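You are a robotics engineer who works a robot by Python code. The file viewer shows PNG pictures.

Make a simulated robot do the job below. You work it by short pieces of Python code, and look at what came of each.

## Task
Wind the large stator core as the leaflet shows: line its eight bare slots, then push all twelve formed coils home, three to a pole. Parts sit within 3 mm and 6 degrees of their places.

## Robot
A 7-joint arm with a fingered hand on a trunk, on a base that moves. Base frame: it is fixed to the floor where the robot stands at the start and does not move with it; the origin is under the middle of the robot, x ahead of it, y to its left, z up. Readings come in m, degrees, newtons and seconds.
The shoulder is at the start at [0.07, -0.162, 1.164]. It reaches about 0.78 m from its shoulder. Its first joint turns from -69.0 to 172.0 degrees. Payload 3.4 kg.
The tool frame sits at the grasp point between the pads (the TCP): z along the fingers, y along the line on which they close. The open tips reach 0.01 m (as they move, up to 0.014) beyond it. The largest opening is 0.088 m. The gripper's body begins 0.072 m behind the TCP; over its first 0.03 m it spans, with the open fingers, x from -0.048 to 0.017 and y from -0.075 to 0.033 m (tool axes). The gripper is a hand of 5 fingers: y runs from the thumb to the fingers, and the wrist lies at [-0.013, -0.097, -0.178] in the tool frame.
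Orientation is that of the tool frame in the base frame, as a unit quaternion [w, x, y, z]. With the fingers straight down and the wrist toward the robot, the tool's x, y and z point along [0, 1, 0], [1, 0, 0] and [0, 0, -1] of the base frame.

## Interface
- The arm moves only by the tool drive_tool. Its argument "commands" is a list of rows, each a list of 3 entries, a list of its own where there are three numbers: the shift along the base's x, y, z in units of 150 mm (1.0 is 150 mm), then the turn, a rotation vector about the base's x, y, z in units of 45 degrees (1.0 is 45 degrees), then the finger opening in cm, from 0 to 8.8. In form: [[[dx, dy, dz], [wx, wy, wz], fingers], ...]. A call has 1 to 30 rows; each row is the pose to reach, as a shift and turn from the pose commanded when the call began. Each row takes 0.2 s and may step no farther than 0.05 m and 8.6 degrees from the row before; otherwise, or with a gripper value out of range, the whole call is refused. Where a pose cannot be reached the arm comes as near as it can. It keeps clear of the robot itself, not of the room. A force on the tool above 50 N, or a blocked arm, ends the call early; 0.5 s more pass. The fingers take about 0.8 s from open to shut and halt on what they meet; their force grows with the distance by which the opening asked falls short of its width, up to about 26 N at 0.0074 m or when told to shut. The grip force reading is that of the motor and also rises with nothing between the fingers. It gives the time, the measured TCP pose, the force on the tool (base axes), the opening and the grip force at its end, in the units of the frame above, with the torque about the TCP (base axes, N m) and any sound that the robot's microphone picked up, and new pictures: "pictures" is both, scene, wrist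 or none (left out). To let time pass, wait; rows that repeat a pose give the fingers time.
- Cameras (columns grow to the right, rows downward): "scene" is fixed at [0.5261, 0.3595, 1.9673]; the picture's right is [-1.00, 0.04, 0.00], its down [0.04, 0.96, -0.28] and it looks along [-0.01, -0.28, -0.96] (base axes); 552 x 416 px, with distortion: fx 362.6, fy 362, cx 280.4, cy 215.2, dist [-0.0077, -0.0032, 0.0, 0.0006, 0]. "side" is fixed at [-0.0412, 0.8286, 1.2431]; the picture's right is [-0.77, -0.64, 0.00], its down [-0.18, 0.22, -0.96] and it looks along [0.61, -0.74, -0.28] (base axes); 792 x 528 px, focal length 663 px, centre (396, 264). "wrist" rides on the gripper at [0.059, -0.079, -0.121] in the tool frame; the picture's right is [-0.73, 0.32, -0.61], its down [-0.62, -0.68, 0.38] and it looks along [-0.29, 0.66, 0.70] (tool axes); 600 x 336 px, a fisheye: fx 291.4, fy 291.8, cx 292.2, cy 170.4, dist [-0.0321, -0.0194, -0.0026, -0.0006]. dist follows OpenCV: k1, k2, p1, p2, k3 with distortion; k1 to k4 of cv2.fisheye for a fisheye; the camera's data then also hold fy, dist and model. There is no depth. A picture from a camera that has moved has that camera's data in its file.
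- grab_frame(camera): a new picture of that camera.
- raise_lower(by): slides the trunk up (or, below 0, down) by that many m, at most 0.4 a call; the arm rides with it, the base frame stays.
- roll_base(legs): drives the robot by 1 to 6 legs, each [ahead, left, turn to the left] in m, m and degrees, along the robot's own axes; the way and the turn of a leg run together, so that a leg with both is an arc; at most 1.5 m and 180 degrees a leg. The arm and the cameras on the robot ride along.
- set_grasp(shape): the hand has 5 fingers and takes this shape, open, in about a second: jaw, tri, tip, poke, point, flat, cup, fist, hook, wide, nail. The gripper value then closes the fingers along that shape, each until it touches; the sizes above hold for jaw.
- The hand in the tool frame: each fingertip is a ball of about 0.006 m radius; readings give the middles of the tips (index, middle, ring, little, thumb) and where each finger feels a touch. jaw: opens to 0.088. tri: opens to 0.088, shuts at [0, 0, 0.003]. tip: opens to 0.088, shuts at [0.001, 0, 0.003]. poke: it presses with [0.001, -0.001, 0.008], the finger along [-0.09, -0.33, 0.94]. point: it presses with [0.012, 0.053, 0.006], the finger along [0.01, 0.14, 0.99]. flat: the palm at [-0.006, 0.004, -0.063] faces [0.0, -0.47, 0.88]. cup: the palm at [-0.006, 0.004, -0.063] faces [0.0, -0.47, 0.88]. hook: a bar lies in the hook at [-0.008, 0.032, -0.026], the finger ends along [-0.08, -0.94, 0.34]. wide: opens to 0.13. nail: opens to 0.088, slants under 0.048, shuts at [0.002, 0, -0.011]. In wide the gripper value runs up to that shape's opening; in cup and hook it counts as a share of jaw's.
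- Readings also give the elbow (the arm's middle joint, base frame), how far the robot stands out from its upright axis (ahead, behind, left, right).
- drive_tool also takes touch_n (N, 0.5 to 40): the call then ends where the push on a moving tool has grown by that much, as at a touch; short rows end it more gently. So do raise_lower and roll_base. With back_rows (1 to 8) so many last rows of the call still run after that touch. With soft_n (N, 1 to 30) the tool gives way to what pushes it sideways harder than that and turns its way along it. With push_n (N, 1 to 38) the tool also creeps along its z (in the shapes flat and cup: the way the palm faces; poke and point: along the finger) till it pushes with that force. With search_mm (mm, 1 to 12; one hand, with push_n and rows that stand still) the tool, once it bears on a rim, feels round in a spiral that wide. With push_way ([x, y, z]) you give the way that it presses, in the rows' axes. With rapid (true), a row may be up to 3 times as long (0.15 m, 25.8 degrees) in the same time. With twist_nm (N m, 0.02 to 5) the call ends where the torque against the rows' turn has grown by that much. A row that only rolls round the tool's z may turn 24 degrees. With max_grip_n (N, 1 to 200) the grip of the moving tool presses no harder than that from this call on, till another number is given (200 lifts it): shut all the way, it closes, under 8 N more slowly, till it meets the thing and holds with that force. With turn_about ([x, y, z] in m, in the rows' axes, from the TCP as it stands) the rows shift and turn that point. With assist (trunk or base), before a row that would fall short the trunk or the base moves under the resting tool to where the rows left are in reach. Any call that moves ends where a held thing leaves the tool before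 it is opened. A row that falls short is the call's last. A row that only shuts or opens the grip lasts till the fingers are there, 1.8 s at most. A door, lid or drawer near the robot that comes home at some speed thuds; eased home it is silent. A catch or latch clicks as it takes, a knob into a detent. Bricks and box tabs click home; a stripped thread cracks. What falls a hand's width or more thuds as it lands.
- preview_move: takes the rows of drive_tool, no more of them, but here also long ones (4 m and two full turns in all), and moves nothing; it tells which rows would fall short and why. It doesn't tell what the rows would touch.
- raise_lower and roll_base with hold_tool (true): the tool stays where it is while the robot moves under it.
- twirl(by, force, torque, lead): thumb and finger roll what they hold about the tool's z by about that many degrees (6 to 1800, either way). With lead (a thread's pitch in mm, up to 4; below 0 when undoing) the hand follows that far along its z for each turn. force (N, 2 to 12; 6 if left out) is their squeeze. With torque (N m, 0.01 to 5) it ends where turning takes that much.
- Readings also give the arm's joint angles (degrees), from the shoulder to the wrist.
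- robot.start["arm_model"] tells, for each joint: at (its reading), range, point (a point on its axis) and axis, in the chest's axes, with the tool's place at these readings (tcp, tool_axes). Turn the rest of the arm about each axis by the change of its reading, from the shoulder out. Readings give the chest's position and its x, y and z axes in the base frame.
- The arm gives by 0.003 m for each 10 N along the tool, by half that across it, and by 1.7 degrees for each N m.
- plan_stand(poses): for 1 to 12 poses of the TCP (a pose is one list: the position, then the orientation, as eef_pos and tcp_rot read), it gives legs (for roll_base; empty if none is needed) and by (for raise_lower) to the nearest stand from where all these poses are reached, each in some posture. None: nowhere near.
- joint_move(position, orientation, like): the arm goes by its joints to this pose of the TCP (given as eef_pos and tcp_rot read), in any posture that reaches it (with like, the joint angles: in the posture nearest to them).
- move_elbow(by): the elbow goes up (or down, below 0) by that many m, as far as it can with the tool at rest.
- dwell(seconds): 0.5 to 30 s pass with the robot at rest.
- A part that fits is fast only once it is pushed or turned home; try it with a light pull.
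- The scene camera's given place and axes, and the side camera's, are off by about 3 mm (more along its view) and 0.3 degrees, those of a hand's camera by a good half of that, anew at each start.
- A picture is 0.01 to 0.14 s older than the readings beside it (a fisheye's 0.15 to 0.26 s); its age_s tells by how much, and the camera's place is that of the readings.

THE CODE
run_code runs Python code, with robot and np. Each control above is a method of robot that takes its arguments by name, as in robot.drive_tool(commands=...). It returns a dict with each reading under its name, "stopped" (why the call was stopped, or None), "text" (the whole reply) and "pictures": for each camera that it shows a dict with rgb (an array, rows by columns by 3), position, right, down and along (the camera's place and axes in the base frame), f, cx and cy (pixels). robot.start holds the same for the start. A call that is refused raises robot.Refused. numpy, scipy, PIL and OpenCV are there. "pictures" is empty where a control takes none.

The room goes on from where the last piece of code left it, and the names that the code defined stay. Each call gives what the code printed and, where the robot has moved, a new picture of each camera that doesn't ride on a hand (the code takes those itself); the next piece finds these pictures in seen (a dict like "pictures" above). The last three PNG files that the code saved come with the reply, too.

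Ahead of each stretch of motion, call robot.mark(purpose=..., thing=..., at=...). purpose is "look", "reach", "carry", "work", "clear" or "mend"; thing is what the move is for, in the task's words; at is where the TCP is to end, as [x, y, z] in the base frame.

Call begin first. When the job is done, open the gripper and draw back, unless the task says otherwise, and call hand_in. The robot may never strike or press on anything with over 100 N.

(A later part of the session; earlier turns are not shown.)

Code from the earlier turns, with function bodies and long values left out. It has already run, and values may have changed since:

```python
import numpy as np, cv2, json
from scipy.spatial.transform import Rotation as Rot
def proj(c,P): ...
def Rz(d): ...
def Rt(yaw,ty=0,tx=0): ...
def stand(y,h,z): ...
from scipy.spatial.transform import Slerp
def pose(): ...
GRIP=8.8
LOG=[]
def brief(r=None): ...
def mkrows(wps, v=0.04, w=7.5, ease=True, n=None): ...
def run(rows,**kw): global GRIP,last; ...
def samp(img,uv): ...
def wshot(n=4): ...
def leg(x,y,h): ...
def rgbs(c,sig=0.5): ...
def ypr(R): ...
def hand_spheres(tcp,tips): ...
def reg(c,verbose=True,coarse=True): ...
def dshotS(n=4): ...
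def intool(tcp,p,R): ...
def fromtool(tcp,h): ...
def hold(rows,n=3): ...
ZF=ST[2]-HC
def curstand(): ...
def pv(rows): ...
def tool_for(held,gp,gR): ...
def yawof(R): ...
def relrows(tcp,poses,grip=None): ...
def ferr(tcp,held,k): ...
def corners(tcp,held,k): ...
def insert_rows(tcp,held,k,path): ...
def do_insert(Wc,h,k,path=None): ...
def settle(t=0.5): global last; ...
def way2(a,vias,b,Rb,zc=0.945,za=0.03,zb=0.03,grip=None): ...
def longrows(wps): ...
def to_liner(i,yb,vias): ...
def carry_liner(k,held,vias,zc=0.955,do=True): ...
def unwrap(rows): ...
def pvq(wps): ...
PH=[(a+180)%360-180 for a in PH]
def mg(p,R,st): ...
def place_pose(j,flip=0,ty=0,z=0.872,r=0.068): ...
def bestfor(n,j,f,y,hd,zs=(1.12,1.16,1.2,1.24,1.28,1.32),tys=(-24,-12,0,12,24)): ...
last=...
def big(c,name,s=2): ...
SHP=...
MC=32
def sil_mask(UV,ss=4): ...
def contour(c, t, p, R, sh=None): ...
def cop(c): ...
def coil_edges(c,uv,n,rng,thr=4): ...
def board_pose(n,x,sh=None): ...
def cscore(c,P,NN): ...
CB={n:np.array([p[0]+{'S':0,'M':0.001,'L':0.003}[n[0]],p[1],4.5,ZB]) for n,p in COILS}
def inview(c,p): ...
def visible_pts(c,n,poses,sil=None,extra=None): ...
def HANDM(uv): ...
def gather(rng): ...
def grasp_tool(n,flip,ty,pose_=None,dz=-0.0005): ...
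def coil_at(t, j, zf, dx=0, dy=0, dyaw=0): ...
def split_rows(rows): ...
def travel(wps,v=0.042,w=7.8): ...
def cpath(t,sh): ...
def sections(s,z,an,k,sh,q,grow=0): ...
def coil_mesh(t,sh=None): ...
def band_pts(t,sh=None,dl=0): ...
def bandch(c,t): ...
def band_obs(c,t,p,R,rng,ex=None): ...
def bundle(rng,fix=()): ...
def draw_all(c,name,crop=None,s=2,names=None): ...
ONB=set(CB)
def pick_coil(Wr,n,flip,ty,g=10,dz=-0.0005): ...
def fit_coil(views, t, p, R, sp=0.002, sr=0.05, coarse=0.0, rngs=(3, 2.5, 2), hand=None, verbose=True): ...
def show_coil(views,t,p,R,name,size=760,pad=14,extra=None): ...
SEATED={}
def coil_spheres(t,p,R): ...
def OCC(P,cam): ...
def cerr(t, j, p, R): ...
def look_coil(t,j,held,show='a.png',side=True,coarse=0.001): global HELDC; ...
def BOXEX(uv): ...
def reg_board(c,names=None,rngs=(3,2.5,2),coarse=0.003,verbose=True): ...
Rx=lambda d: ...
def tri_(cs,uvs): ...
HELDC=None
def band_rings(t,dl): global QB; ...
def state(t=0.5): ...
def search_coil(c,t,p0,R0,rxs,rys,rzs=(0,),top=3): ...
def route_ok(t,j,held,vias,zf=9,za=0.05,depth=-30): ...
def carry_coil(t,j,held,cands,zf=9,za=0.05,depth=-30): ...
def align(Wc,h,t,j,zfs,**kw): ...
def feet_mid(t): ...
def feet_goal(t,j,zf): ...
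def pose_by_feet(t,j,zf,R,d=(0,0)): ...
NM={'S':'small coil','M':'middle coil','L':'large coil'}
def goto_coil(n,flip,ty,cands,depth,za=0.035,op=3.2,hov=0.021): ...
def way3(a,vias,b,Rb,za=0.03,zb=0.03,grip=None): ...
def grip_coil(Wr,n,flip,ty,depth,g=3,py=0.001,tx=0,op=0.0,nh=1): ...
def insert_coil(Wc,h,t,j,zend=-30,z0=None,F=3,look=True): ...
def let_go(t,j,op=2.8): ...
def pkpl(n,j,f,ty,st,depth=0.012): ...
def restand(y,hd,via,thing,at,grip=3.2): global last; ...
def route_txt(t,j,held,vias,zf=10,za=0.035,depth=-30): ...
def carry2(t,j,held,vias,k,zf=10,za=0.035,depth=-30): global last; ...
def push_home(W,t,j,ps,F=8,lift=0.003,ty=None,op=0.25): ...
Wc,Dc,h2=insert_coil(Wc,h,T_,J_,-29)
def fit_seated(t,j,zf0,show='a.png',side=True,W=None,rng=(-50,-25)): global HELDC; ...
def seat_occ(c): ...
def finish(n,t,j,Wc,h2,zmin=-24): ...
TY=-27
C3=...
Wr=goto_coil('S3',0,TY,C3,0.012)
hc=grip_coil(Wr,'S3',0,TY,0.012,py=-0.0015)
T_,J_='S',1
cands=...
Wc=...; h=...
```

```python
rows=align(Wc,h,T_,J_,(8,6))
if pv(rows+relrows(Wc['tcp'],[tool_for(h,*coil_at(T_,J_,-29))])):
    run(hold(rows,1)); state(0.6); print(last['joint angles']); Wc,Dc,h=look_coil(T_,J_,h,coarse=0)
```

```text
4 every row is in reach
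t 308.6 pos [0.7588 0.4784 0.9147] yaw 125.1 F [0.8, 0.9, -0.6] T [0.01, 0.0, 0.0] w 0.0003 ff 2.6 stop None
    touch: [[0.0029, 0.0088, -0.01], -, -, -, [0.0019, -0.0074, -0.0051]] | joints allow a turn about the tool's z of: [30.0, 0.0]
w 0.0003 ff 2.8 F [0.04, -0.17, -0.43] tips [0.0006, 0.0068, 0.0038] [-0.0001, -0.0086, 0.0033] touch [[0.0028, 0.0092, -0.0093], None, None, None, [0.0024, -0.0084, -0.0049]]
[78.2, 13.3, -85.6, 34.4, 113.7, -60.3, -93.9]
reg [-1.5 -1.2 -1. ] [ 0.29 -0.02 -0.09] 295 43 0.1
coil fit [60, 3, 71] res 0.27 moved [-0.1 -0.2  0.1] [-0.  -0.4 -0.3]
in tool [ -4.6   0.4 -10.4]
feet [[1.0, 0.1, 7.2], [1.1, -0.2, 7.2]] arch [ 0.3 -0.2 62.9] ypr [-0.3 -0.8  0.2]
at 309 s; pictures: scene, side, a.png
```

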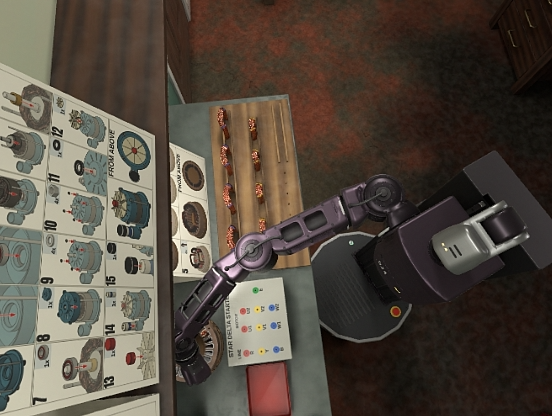

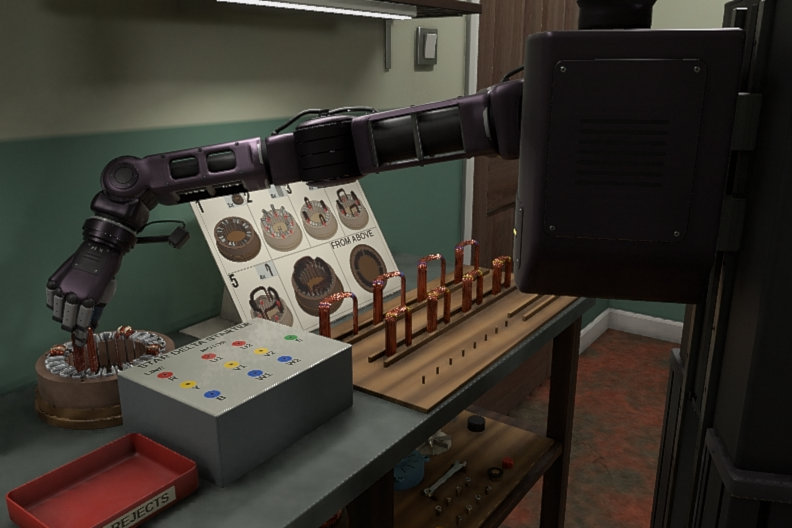

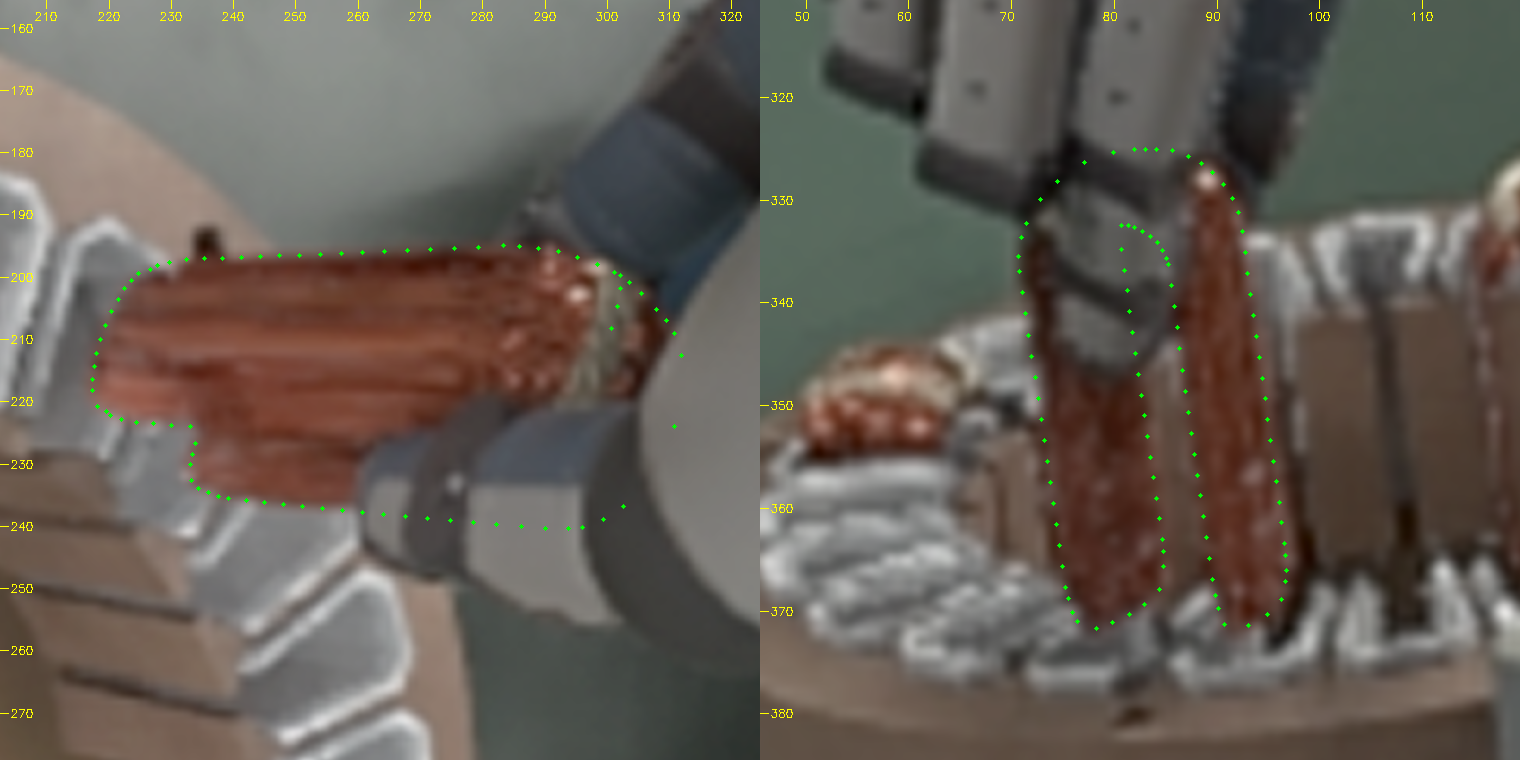

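```python
Wc,Dc,h2=insert_coil(Wc,h,T_,J_,-29)
if not LOG[-1]['stopped']: finish('S3',T_,J_,Wc,h2)
```

```text
9 every row is in reach
t 311.7 pos [0.7602 0.478  0.8768] yaw 125.5 F [-0.2, -0.6, -1.1] T [-0.01, 0.03, 0.01] w 0.0003 ff 3.2 stop None
    touch: [[0.0023, 0.0087, -0.0111], -, -, -, [0.0029, -0.0072, -0.0059]] | joints allow a turn about the tool's z of: [30.0, 0.0]
w 0.0003 ff 2.4 F [0.09, 0.13, -0.4] tips [0.0006, 0.0068, 0.0038] [-0.0001, -0.0086, 0.0033] touch [[0.0034, 0.0086, -0.0101], None, None, None, [0.0023, -0.0082, -0.006]]
reg [-1.8 -1.9 -0.9] [ 0.38 -0.01 -0.13] 220 33 0.13
coil fit [9, 4, 13] res 0.3 moved [ 1.  -0.4 -0.8] [ 0.4  3.  -0.3]
in tool [-4.7  1.5 -9.6]
feet [[-2.8, 0.5, -29.8], [-2.5, 1.2, -29.7]] arch [ 0.2  0.5 25.8] ypr [-0.1  3.   0.3]
t 313.7 pos [0.7603 0.4779 0.8772] yaw 125.5 F [0.2, -1.0, -0.3] T [0.0, -0.05, 0.02] w 0.029 ff 0.0 stop None
    mean force: [0.13, -0.08, -0.34] | joints allow a turn about the tool's z of: [30.0, 0.0]
reg [-1.8 -1.9 -0.8] [ 0.41 -0.   -0.16] 188 26 0.19
band scan -45.5
coil fit [13, 11, 9] res 0.36 moved [ 1.  -0.2 -0.5] [-0.4 -0.5 -0.5]
feet [[1.8, -0.4, -46.0], [1.8, -0.9, -46.1]] arch [ 1.3 -0.2  9.6] ypr [-0.5 -0.5 -0.4]
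3 every row is in reach
t 316.2 pos [0.7575 0.4837 0.8867] yaw 125.5 F [0.5, 0.5, -0.2] T [0.04, 0.01, 0.0] w 0.0034 ff 0.1 stop None
    joints allow a turn about the tool's z of: [30.0, 0.0]
t 317.5 pos [0.7566 0.4828 0.8821] yaw 125.5 F [0.8, -1.0, 1.9] T [0.03, 0.01, -0.02] w 0.0055 ff 0.1 stop stopped in row 4: the force on the tool changed by as much as was asked; the commanded pose now lies on the row's line, as far along as the tool got
    touch: [[0.0031, 0.0059, 0.0072], -, -, -, [0.003, -0.0064, 0.0067]] | joints allow a turn about the tool's z of: [30.0, 0.0] | stopped in row 4: the force on the tool changed by as much as was asked; the commanded pose now lies on the row's line, as far along as the tool got
pressed down by 4.6 mm of 3.0 free []
tips at -38.1 (home about -37)
at 318 s; pictures: scene, side, a.png, b.png
```

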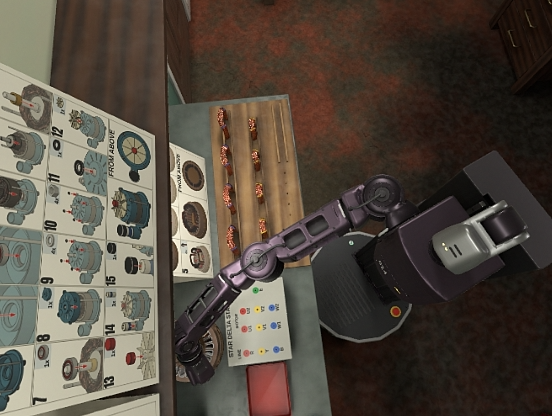

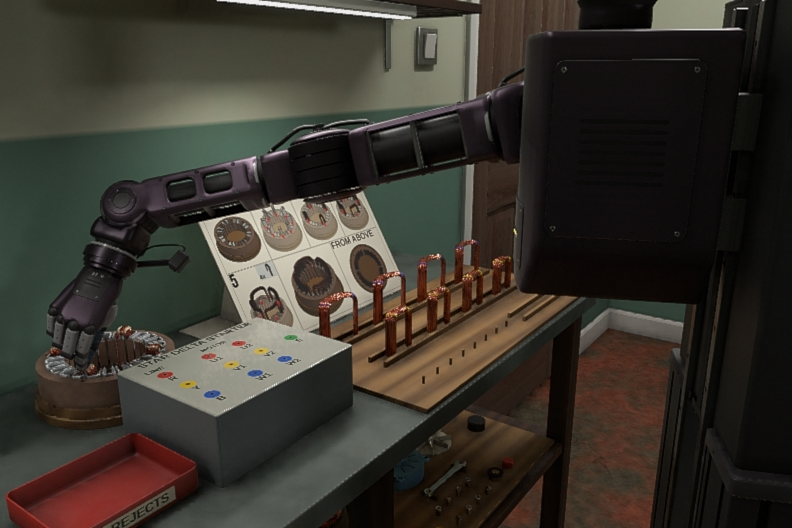

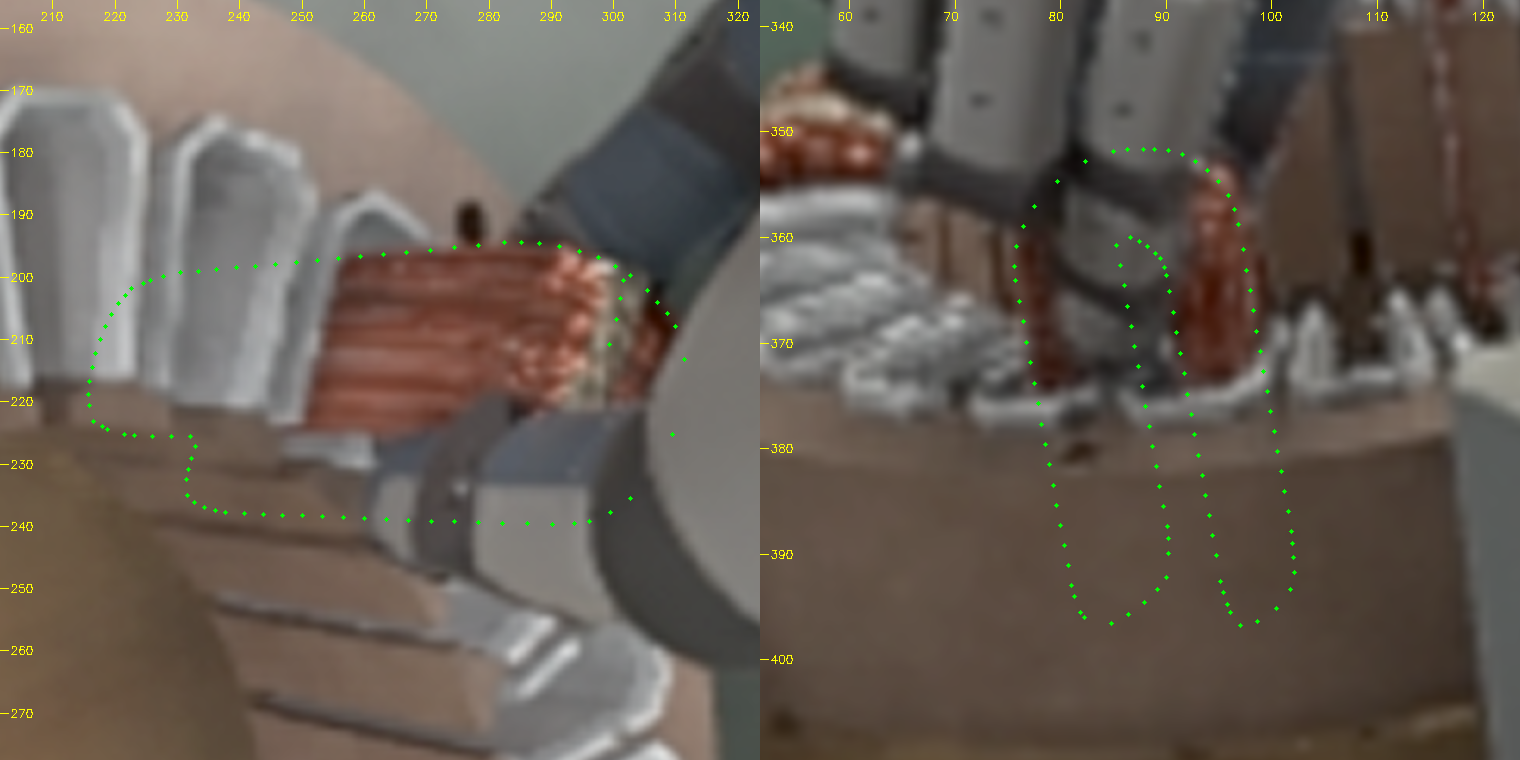

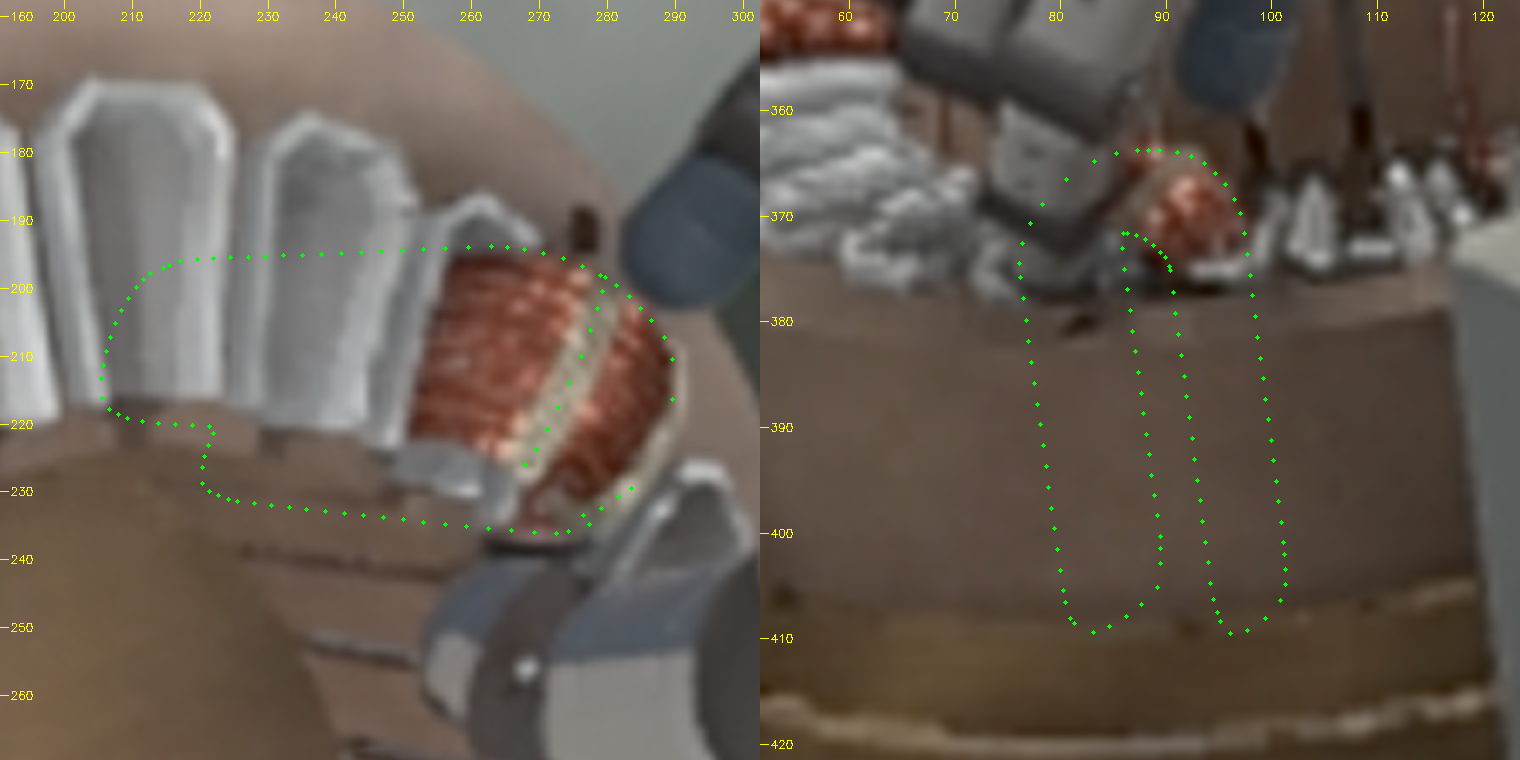

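```python
def bf(n,j,f,y,hd,tys,zs=(1.14,1.19,1.24,1.29)): return (n,j)+max((pkpl(n,j,f,ty,stand(y,hd,z)),ty,z) for ty in tys for z in zs)
for y in (0.22,0.28,0.34,0.40):
    for hd in (22,28,35):
        print(y,hd,[bf(*a,y,hd,t) for a,t in ((('M3',0,0),(-24,-12,0)),(('M2',0,0),(-12,0)),(('M3',1,0),(-24,)),(('M2',1,0),(-24,)),(('M1',3,0),(12,24)),(('L3',0,0),(-12,0)),(('L3',1,0),(-24,)),(('L2',1,0),(-24,)),(('L1',3,0),(12,24)))])
for y in (0.2,0.28,0.34):
    for hd in (55,65,80):
        print(y,hd,[bf(*a,y,hd,t) for a,t in ((('M0',2,1),(0,12,24)),(('L0',2,1),(12,24,32)))])
```

```text
0.22 22 [('M3', 0, -1, 0, 1.29), ('M2', 0, -1, 0, 1.29), ('M3', 1, -1, -24, 1.29), ('M2', 1, -1, -24, 1.29), ('M1', 3, 17, 24, 1.24), ('L3', 0, -1, 0, 1.29), ('L3', 1, 17, -24, 1.14), ('L2', 1, 17, -24, 1.14), ('L1', 3, 17, 24, 1.24)]
0.22 28 [('M3', 0, 16, -24, 1.14), ('M2', 0, -1, 0, 1.29), ('M3', 1, 23, -24, 1.19), ('M2', 1, 16, -24, 1.19), ('M1', 3, 18, 24, 1.29), ('L3', 0, 19, -12, 1.14), ('L3', 1, 26, -24, 1.19), ('L2', 1, 26, -24, 1.19), ('L1', 3, 18, 24, 1.29)]
0.22 35 [('M3', 0, 28, -12, 1.19), ('M2', 0, 19, 0, 1.19), ('M3', 1, 31, -24, 1.24), ('M2', 1, 21, -24, 1.24), ('M1', 3, 17, 24, 1.29), ('L3', 0, 34, -12, 1.19), ('L3', 1, 32, -24, 1.24), ('L2', 1, 32, -24, 1.24), ('L1', 3, 16, 24, 1.29)]
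0.28 22 [('M3', 0, 28, -12, 1.14), ('M2', 0, 21, -12, 1.14), ('M3', 1, 25, -24, 1.19), ('M2', 1, 25, -24, 1.19), ('M1', 3, 20, 24, 1.29), ('L3', 0, 31, -12, 1.14), ('L3', 1, 25, -24, 1.19), ('L2', 1, 25, -24, 1.19), ('L1', 3, 19, 24, 1.29)]
0.28 28 [('M3', 0, 32, -12, 1.19), ('M2', 0, 24, -12, 1.24), ('M3', 1, 29, -24, 1.24), ('M2', 1, 29, -24, 1.24), ('M1', 3, 19, 24, 1.29), ('L3', 0, 30, -12, 1.14), ('L3', 1, 30, -24, 1.24), ('L2', 1, 30, -24, 1.24), ('L1', 3, 18, 24, 1.29)]
0.28 35 [('M3', 0, 33, -12, 1.19), ('M2', 0, 32, 0, 1.24), ('M3', 1, 33, -24, 1.24), ('M2', 1, 27, -24, 1.29), ('M1', 3, 18, 24, 1.29), ('L3', 0, -1, 0, 1.29), ('L3', 1, 31, -24, 1.19), ('L2', 1, 33, -24, 1.24), ('L1', 3, 14, 24, 1.24)]
0.34 22 [('M3', 0, 36, -12, 1.19), ('M2', 0, 30, 0, 1.19), ('M3', 1, 26, -24, 1.19), ('M2', 1, 26, -24, 1.24), ('M1', 3, 20, 24, 1.29), ('L3', 0, -1, 0, 1.29), ('L3', 1, -1, -24, 1.29), ('L2', 1, 26, -24, 1.24), ('L1', 3, 20, 24, 1.29)]
0.34 28 [('M3', 0, 33, -12, 1.19), ('M2', 0, 33, 0, 1.24), ('M3', 1, 29, -24, 1.24), ('M2', 1, 29, -24, 1.24), ('M1', 3, 17, 12, 1.29), ('L3', 0, -1, 0, 1.29), ('L3', 1, -1, -24, 1.29), ('L2', 1, 29, -24, 1.24), ('L1', 3, 19, 24, 1.29)]
0.34 35 [('M3', 0, 33, -24, 1.24), ('M2', 0, 35, -12, 1.24), ('M3', 1, 32, -24, 1.24), ('M2', 1, 32, -24, 1.29), ('M1', 3, 18, 24, 1.29), ('L3', 0, -1, 0, 1.29), ('L3', 1, -1, -24, 1.29), ('L2', 1, 33, -24, 1.29), ('L1', 3, 18, 24, 1.29)]
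0.4 22 [('M3', 0, 28, -24, 1.14), ('M2', 0, 39, -12, 1.24), ('M3', 1, 21, -24, 1.14), ('M2', 1, 25, -24, 1.24), ('M1', 3, 22, 24, 1.29), ('L3', 0, -1, 0, 1.29), ('L3', 1, -1, -24, 1.29), ('L2', 1, 25, -24, 1.24), ('L1', 3, 20, 24, 1.24)]
0.4 28 [('M3', 0, -1, 0, 1.29), ('M2', 0, 40, -12, 1.29), ('M3', 1, -1, -24, 1.29), ('M2', 1, 28, -24, 1.24), ('M1', 3, 21, 24, 1.29), ('L3', 0, -1, 0, 1.29), ('L3', 1, -1, -24, 1.29), ('L2', 1, 27, -24, 1.29), ('L1', 3, 17, 24, 1.24)]
0.4 35 [('M3', 0, -1, 0, 1.29), ('M2', 0, 33, -12, 1.19), ('M3', 1, -1, -24, 1.29), ('M2', 1, 30, -24, 1.29), ('M1', 3, 18, 12, 1.29), ('L3', 0, -1, 0, 1.29), ('L3', 1, -1, -24, 1.29), ('L2', 1, 28, -24, 1.24), ('L1', 3, 17, 12, 1.29)]
0.2 55 [('M0', 2, 27, 0, 1.24), ('L0', 2, 6, 12, 1.14)]
0.2 65 [('M0', 2, 27, 0, 1.24), ('L0', 2, 8, 24, 1.14)]
0.2 80 [('M0', 2, 22, 0, 1.19), ('L0', 2, 12, 32, 1.14)]
0.28 55 [('M0', 2, 30, 0, 1.29), ('L0', 2, 10, 12, 1.19)]
0.28 65 [('M0', 2, 28, 12, 1.24), ('L0', 2, 12, 32, 1.14)]
0.28 80 [('M0', 2, 29, 24, 1.24), ('L0', 2, 19, 32, 1.19)]
0.34 55 [('M0', 2, 29, 12, 1.29), ('L0', 2, 11, 24, 1.19)]
0.34 65 [('M0', 2, 31, 24, 1.24), ('L0', 2, 15, 32, 1.14)]
0.34 80 [('M0', 2, 26, 24, 1.19), ('L0', 2, 19, 32, 1.19)]
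at 318 s; pictures: none, as the robot has not moved
```

```python
for ty in (0,-8,-16): print(ty,mg(*grasp_tool('M2',0,ty,dz=-0.012),curstand()), pkpl('M2',0,0,ty,stand(0.31,28,1.2)))
TY=-8
C4=[[(0.74,0.34,0.95,100,-20),(0.70,0.15,0.95,60,-15),(0.63,-0.06,0.95,20,-10)],
    [(0.75,0.34,0.95,95,-20),(0.73,0.15,0.95,50,-15),(0.66,-0.06,0.95,15,-10)]]
Wr=goto_coil('M2',0,TY,C4,0.012)
```

```text
0 21 27
-8 21 24
-16 21 23
19 every row is in reach
21 every row is in reach
t 322.7 pos [ 0.5926 -0.161   0.8979] yaw 5.3 F [-0.5, 0.6, 0.5] T [-0.01, -0.01, -0.02] w 0.0317 ff 0.1 stop None
    joints allow a turn about the tool's z of: [60.0, -10.0]
    [81.0, 126.1, -112.2, 115.6, 51.9, -29.5, 32.5] [0.2742, -0.2028, 1.2072]
board reg [-0.6  0.5  0.8] [-0.04  0.07 -0.  ] 549 0.28
coil fit [114, 10] res 0.19 moved [-0.6  0.2  0.8] [-0.2 -0.5 -0.5]
[ 0.5911 -0.1604  0.8776] [ 4.5 -0.5 -0.2]
at 323 s; pictures: scene, side, a.png
```

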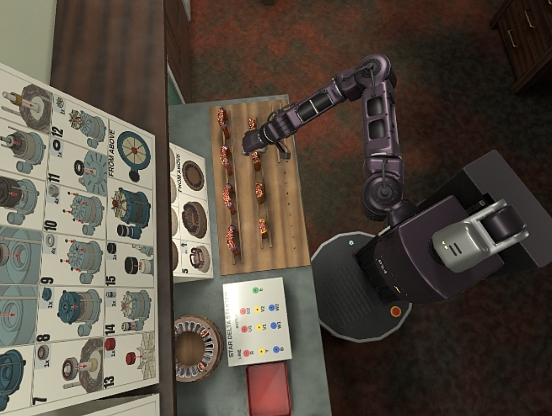

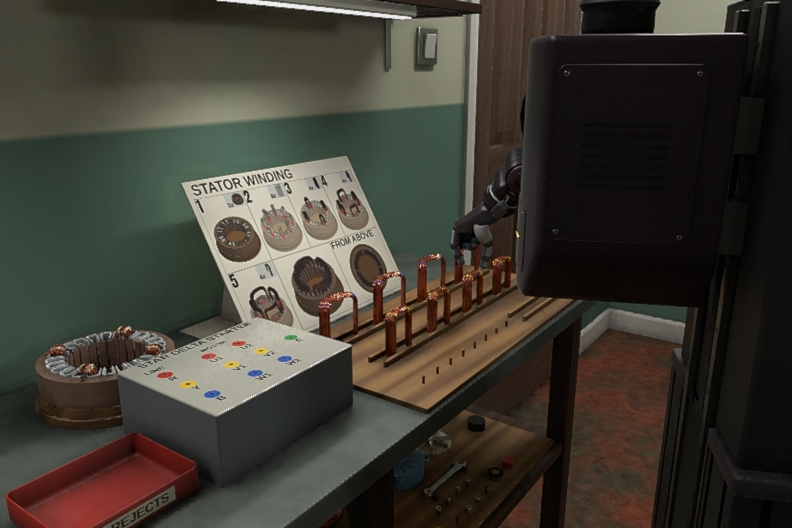

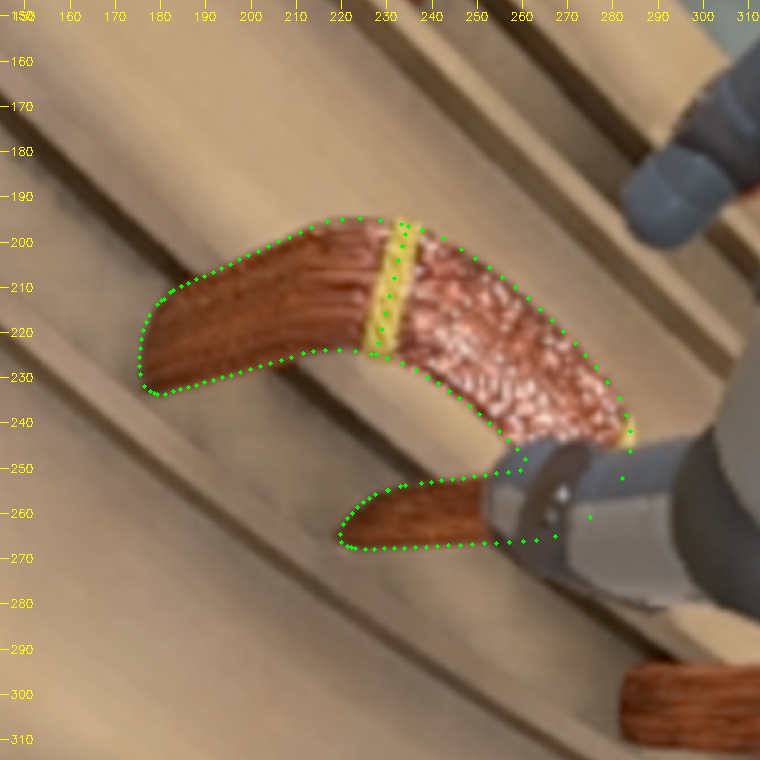

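```python
def grip_arch(Wr,n,flip,ty,aim=(0.0012,-0.0005,-0.0085),g=3,tx=0,op=0.0):
    p,R=Wr['tcp']; pc,Rc=board_pose(n,CB[n]); gR_=Rt(CB[n][2]+180*flip,ty,tx); gp_=pc-gR_@np.array(aim); d=gp_-p; H=-d[2]
    print('shift',np.round(d*1000,1),'turn',np.round(np.degrees(Rot.from_matrix(gR_@R.T).as_rotvec()),1))
    ds=[np.r_[d[:2]*0.8,-0.2*H],np.r_[d[:2],-0.55*H],np.r_[d[:2],-0.86*H],d,d]
    rows=relrows(Wr['tcp'],[(p+x,gR_) for x in ds]); rows+=[[rows[-1][0],rows[-1][1],op]]
    if not pv(rows): return None
    run(rows,max_grip_n=g); ONB.discard(n); state(0.7)
    return held_on_board(n,pc,Rc)
def held_on_board(n,pc,Rc,show='a.png'):
    W=wshot(6); W=reg_board(W) if len(ONB)>4 else W
    p,R=fit_coil([W],n[0],pc,Rc,coarse=0.0015,sp=0.003); hc=intool(W['tcp'],p,R); print('in tool',np.round(hc[0]*1000,1),'ypr',np.round(ypr(R),1),'rise',round((p[2]-pc[2])*1000,1)); show_coil([W],n[0],p,R,show); return hc
hc=grip_arch(Wr,'M2',0,TY)
```

```text
shift [  0.3  -2.5 -30.7] turn [-0.2 -0.3 -0.8]
6 every row is in reach
t 326.0 pos [ 0.5942 -0.1643  0.8698] yaw 4.3 F [0.8, 0.9, 0.3] T [-0.01, -0.02, -0.02] w 0.0064 ff 2.6 stop None
    mean force: [0.07, -0.06, -0.15] | touch: [[0.0003, 0.0078, -0.0071], -, -, -, [0.0011, -0.0098, -0.0064]] | joints allow a turn about the tool's z of: [50.0, -10.0]
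w 0.0041 ff 2.3 F [-0.11, -0.04, 0.01] tips [0.0006, 0.0068, 0.0039] [-0.0001, -0.012, 0.0031] touch [[0.0019, 0.0076, -0.0068], None, None, None, [-0.0002, -0.0098, -0.0059]]
board reg [-0.6  1.9  0. ] [-0.16  0.22  0.03] 403 0.27
coil fit [101, 10] res 0.19 moved [-0.8  0.5  1.6] [-1.  -3.2  1.2]
in tool [ 1.5 -2.  -9.3] ypr [ 5.7 -3.2 -1.1] rise 1.6
at 327 s; pictures: scene, side, a.png
```

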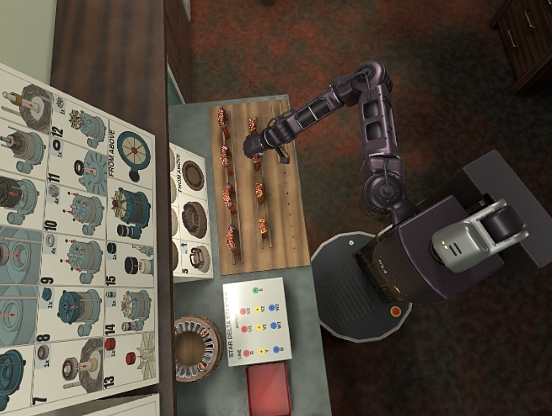

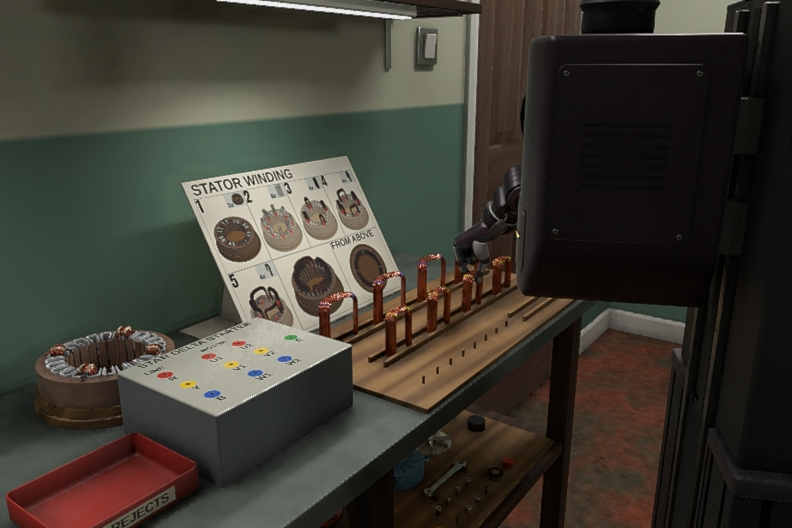

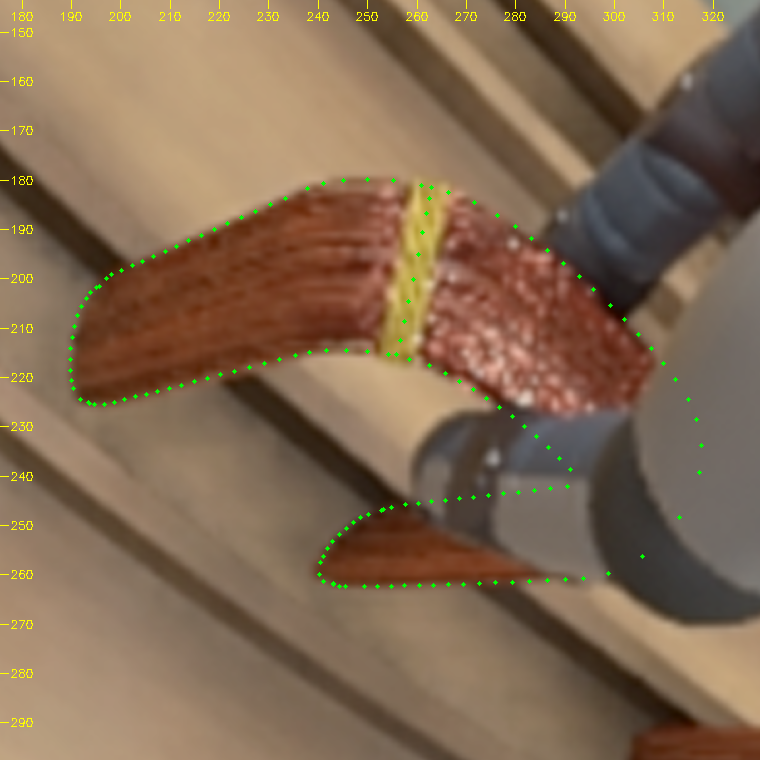

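```python
def carry3(t,j,held,vias1,newstand,cands2,zf=11,za=0.045,depth=-29):
    global last
    p0,R0=pose(); e=tool_for(held,*coil_at(t,j,depth))
    robot.mark(purpose='carry',thing=NM[t],at=[float(v) for v in e[0]])
    w=[(p0+[0,0,0.01],None,None),(p0+[0,0,za],None,None)]+[(np.array(v[:3]),Rt(*v[3:]),None) for v in vias1]; rows=mkrows(w,v=0.034,w=6.5)
    if not pv(unwrap(rows)): return False
    r=run(rows); print(last['joint angles'],last['elbow'],last['chest position'][2])
    if r['stopped']: return False
    if newstand:
        lg=leg(*stand(*newstand,0)[:3]); last=robot.roll_base(legs=[lg]); brief(); print(curstand())
        if last['stopped']: return False
    return carry_end(t,j,held,cands2,zf,depth)
def carry_end(t,j,held,cands2,zf=11,depth=-29):
    gp_,gR_=tool_for(held,*coil_at(t,j,zf)); e=tool_for(held,*coil_at(t,j,depth))
    for vias in cands2:
        w=way3(pose()[0],vias,gp_,gR_,za=0,zb=0.025); ok,n_,tx=pvq(w+[(e[0],e[1],None)]); print(tx[:150])
        if ok: break
    else: return False
    if not travel(w,v=0.034,w=6.5): return False
    state(0.8); return True
T_,J_='M',0
if carry3(T_,J_,hc,[(0.63,-0.09,0.975,10,-8),(0.70,0.10,0.98,22,-8)],(0.31,28),[[(0.79,0.37,0.978,36,-8)]],zf=13): Wc,Dc,h=look_coil(T_,J_,hc)
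```

```text
12 every row is in reach
t 329.6 pos [0.7015 0.0994 0.9779] yaw 22.0 F [-0.2, -0.2, -1.0] T [-0.02, 0.05, 0.0] w 0.004 ff 3.2 stop None
    touch: [[0.0006, 0.0081, -0.0074], -, -, -, [-0.0003, -0.01, -0.006]] | joints allow a turn about the tool's z of: [20.0, -100.0]
[83.5, 87.7, -93.3, 124.1, 50.3, -61.7, 51.0] [0.471, -0.1493, 1.1964] 1.2014
t 331.1 pos [0.6976 0.192  0.9778] yaw 22.3 F [-0.3, 0.1, -1.2] T [0.02, -0.01, 0.0] w 0.0038 ff 3.2 stop None
    touch: [[0.0023, 0.0077, -0.0073], -, -, -, [0.0009, -0.0104, -0.0058]]
(np.float64(0.1485), np.float64(0.3061), np.float64(28.1), 1.2016)
every row is in reach
13 every row is in reach
t 334.6 pos [0.8495 0.4703 0.9305] yaw 40.0 F [0.9, -0.6, -1.3] T [0.01, 0.03, 0.01] w 0.006 ff 2.9 stop None
    touch: [[0.0022, 0.0082, -0.0098], -, -, -, [0.0004, -0.0106, -0.0095]] | joints allow a turn about the tool's z of: [60.0, -20.0]
    [81.5, 25.0, -90.8, 47.9, 71.4, -50.1, 15.4] [0.5892, 0.2406, 1.1539]
w 0.006 ff 3.1 F [-0.04, 0.19, -0.86] tips [0.0013, 0.0051, 0.0033] [0.0011, -0.0095, 0.0019] touch [[0.0018, 0.008, -0.0099], None, None, None, [0.0016, -0.0101, -0.0081]]
reg [-0.3 -0.2 -0.6] [ 0.07 -0.26 -0.15] 275 39 0.1
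coil fit [87, 10, 91] res 0.21 moved [0.9 0.3 1.6] [-1.8 -1.7  0. ]
in tool [  1.6  -1.2 -10.9]
feet [[1.7, -1.2, 14.0], [0.6, -2.2, 12.5]] arch [-1.2  0.1 78.6] ypr [-0.2 -2.1 -1.7]
at 335 s; pictures: scene, side, a.png
```

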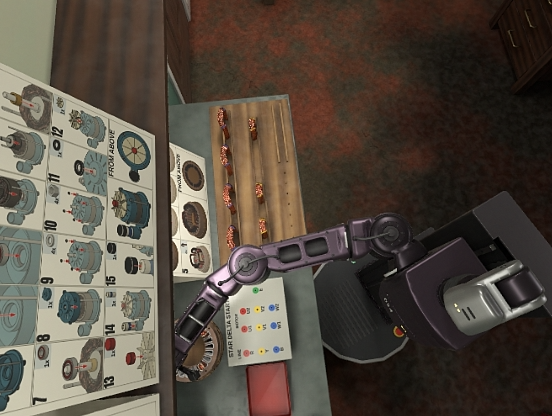

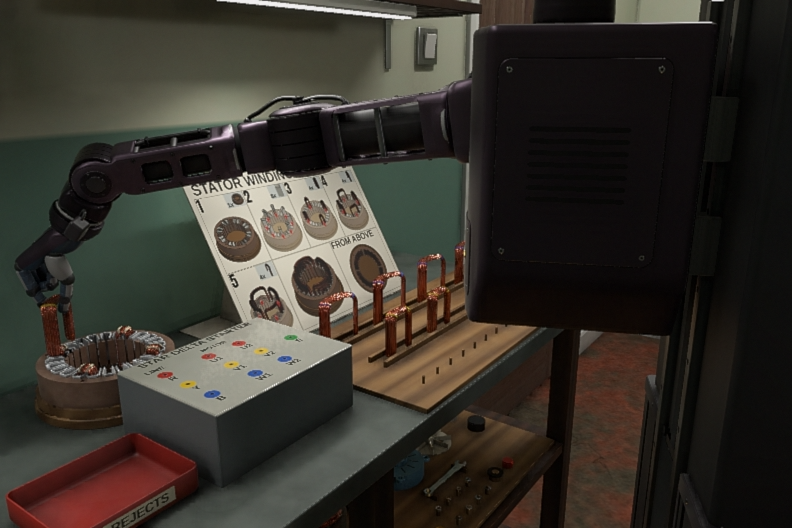

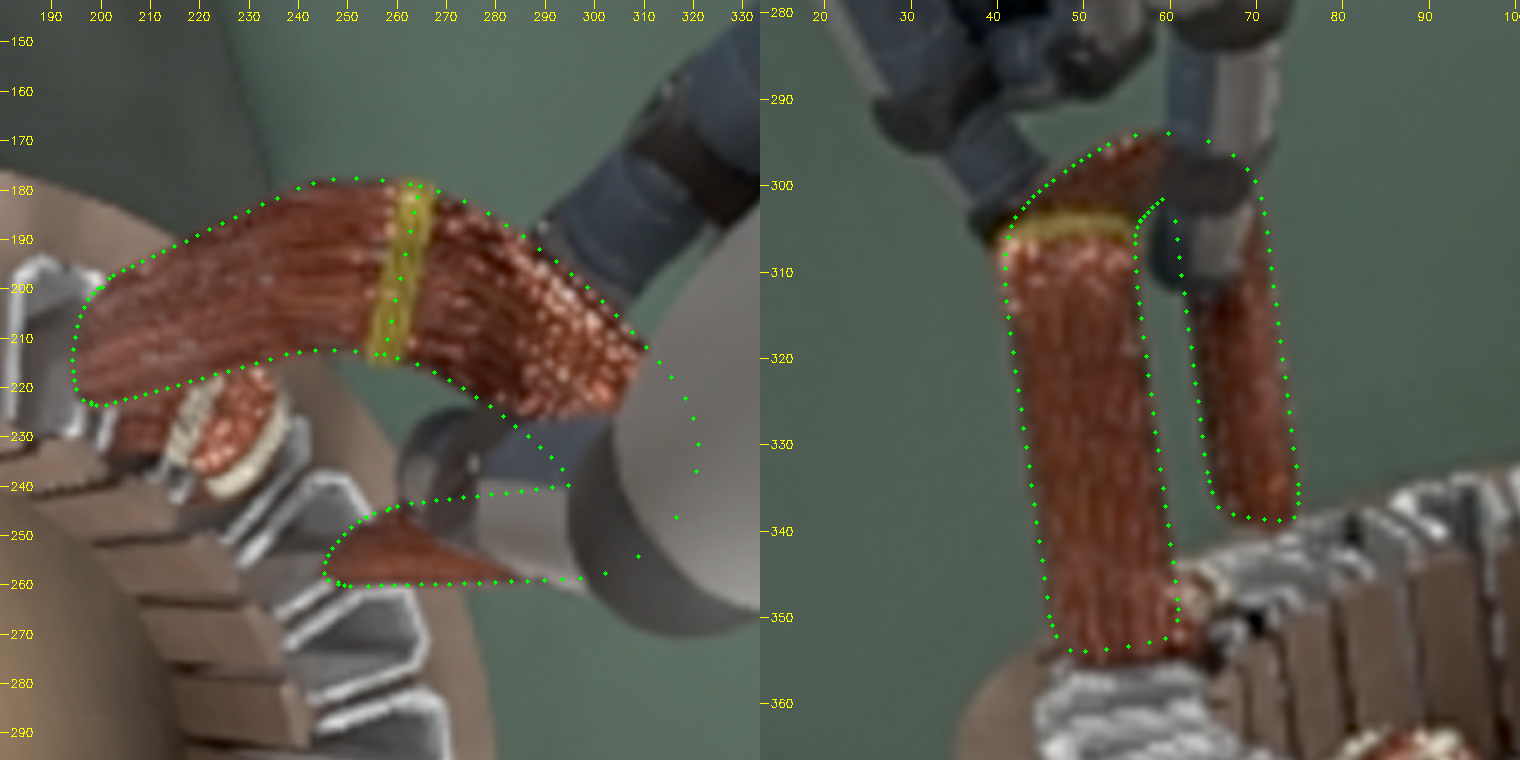

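```python
def align_look(t,j,Wc,h,zs=(8.5,6)):
    rows=align(Wc,h,t,j,zs)
    if not pv(rows+relrows(Wc['tcp'],[tool_for(h,*coil_at(t,j,-29))])): return None
    run(hold(rows,1)); state(0.6); print(last['joint angles']); return look_coil(t,j,h,coarse=0)
Wc,Dc,h=align_look(T_,J_,Wc,h)
```

```text
4 every row is in reach
t 336.5 pos [0.8514 0.4727 0.9239] yaw 40.3 F [-0.3, 0.6, -1.6] T [0.0, 0.0, 0.0] w 0.006 ff 3.2 stop None
    touch: [[0.0018, 0.0075, -0.011], -, -, -, [0.0012, -0.0098, -0.0092]] | joints allow a turn about the tool's z of: [50.0, -10.0]
w 0.006 ff 2.5 F [-0.17, -0.04, -0.79] tips [0.0013, 0.0051, 0.0033] [0.0011, -0.0095, 0.0019] touch [[0.0014, 0.0084, -0.0111], None, None, None, [0.0007, -0.0105, -0.0089]]
[80.7, 22.2, -89.0, 41.0, 75.5, -51.1, 8.9]
reg [-1.2 -0.7 -0.2] [ 0.03 -0.18 -0.07] 278 38 0.1
coil fit [91, 10, 92] res 0.22 moved [-0.1  0.1 -0. ] [-0.4 -0.1  0. ]
in tool [  1.7  -1.3 -10.9]
feet [[1.0, -1.0, 7.4], [-0.1, -1.4, 6.9]] arch [ 0.4 -0.6 72.4] ypr [ 0.1 -0.1 -0.7]
at 337 s; pictures: scene, side, a.png
```

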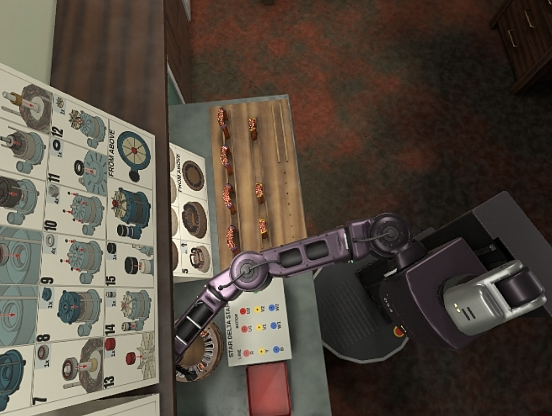

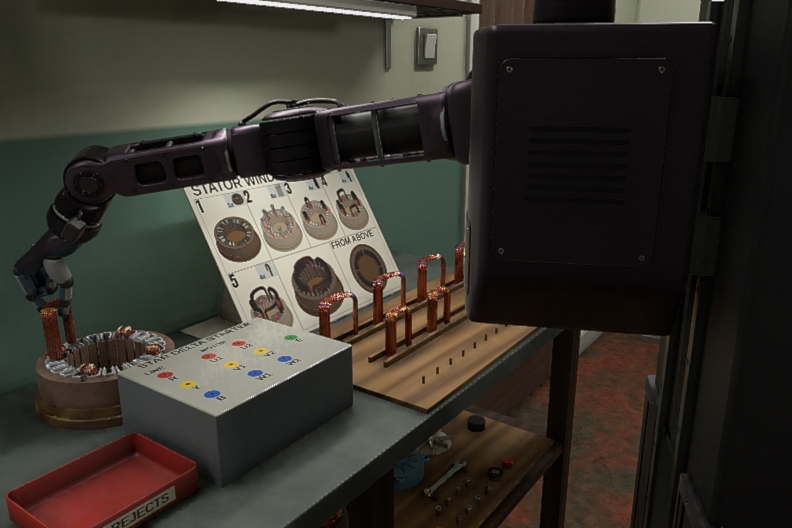

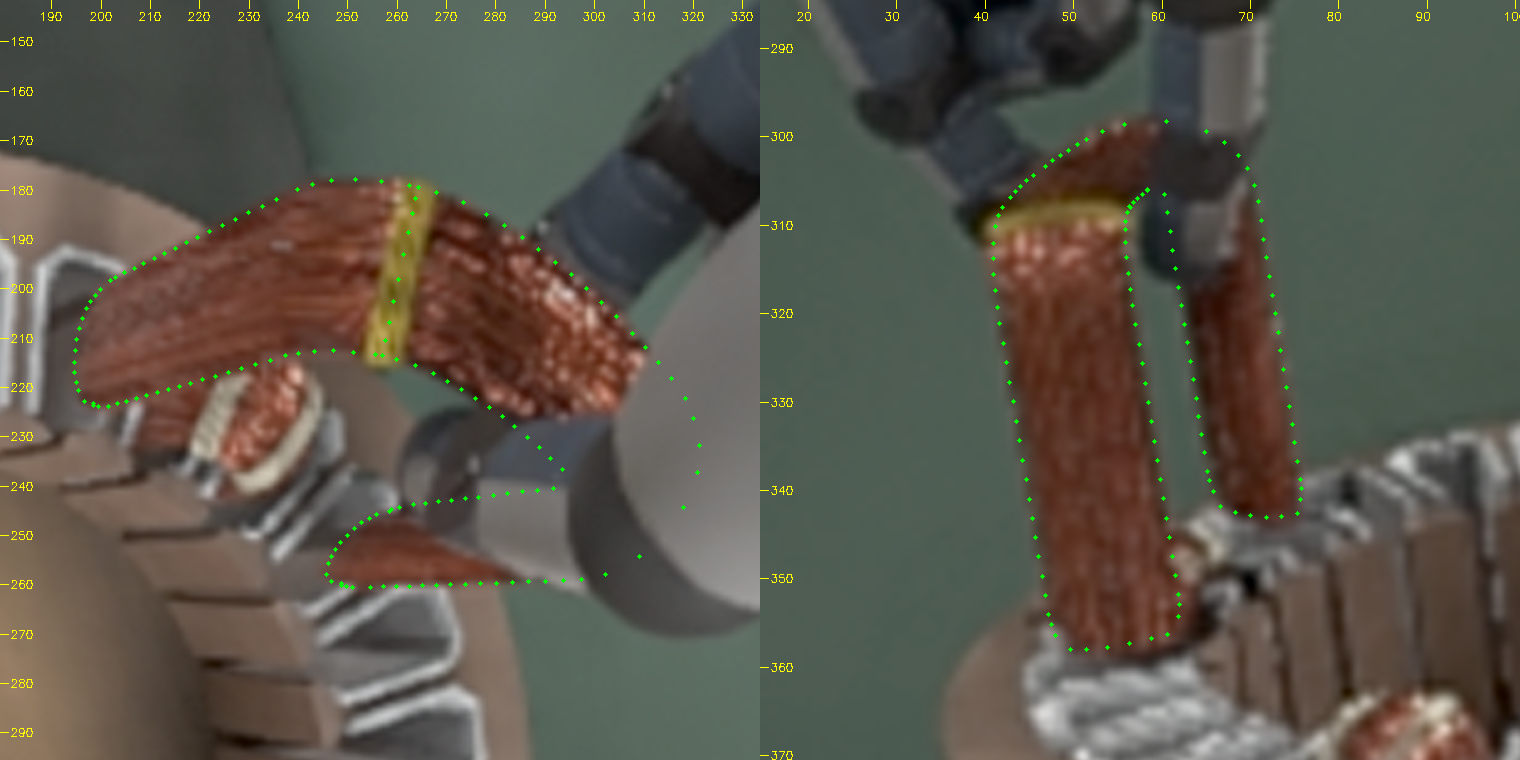

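```python
def insert_coil(Wc,h,t,j,zend=-30,F=2.5,d=(0,0)):
    pc,Rc_=fromtool(Wc['tcp'],h); z0=(pc+Rc_@feet_mid(t))[2]*1000-ZF*1000
    zs=[z for z in (z0-0.7,4.7,3.2,1,-2,-6,-11,-17,-23,-28,-33,-38) if zend+1.5<z<z0-0.6]+[zend]
    Rm=Slerp([0,1],Rot.from_matrix(np.array([Rc_,Rz(PH[j])])))
    rows=relrows(Wc['tcp'],[tool_for(h,*pose_by_feet(t,j,z,Rm(min(1,0.6+0.2*i)).as_matrix(),d)) for i,z in enumerate(zs)])
    if not pv(rows): return
    run(hold(rows,1),touch_n=F); state(0.5)
    return look_coil(t,j,h,coarse=0)
Wc,Dc,h2=insert_coil(Wc,h,T_,J_,-5)
```

```text
6 every row is in reach
t 339.0 pos [0.852  0.4719 0.9105] yaw 40.5 F [0.2, -0.6, -0.4] T [0.02, -0.01, 0.03] w 0.006 ff 3.1 stop None
    touch: [[0.0023, 0.008, -0.0116], -, -, -, [0.0018, -0.0101, -0.009]] | joints allow a turn about the tool's z of: [50.0, -10.0]
w 0.006 ff 2.7 F [-0.15, -0.1, -0.74] tips [0.0013, 0.0051, 0.0033] [0.0011, -0.0095, 0.0019] touch [[0.002, 0.0085, -0.0118], None, None, None, [0.0011, -0.0103, -0.0093]]
reg [-1.2  0.7  0.1] [ 0.04 -0.08 -0.12] 260 36 0.11
coil fit [50, 10, 71] res 0.24 moved [-0.1  0.2  0.3] [0.2 0.4 0.7]
in tool [  1.8  -1.3 -11.3]
feet [[-0.3, -0.5, -4.8], [-1.2, 0.2, -4.5]] arch [-0.2 -0.7 60.5] ypr [0.8 0.6 0.4]
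at 339 s; pictures: scene, side, a.png
```

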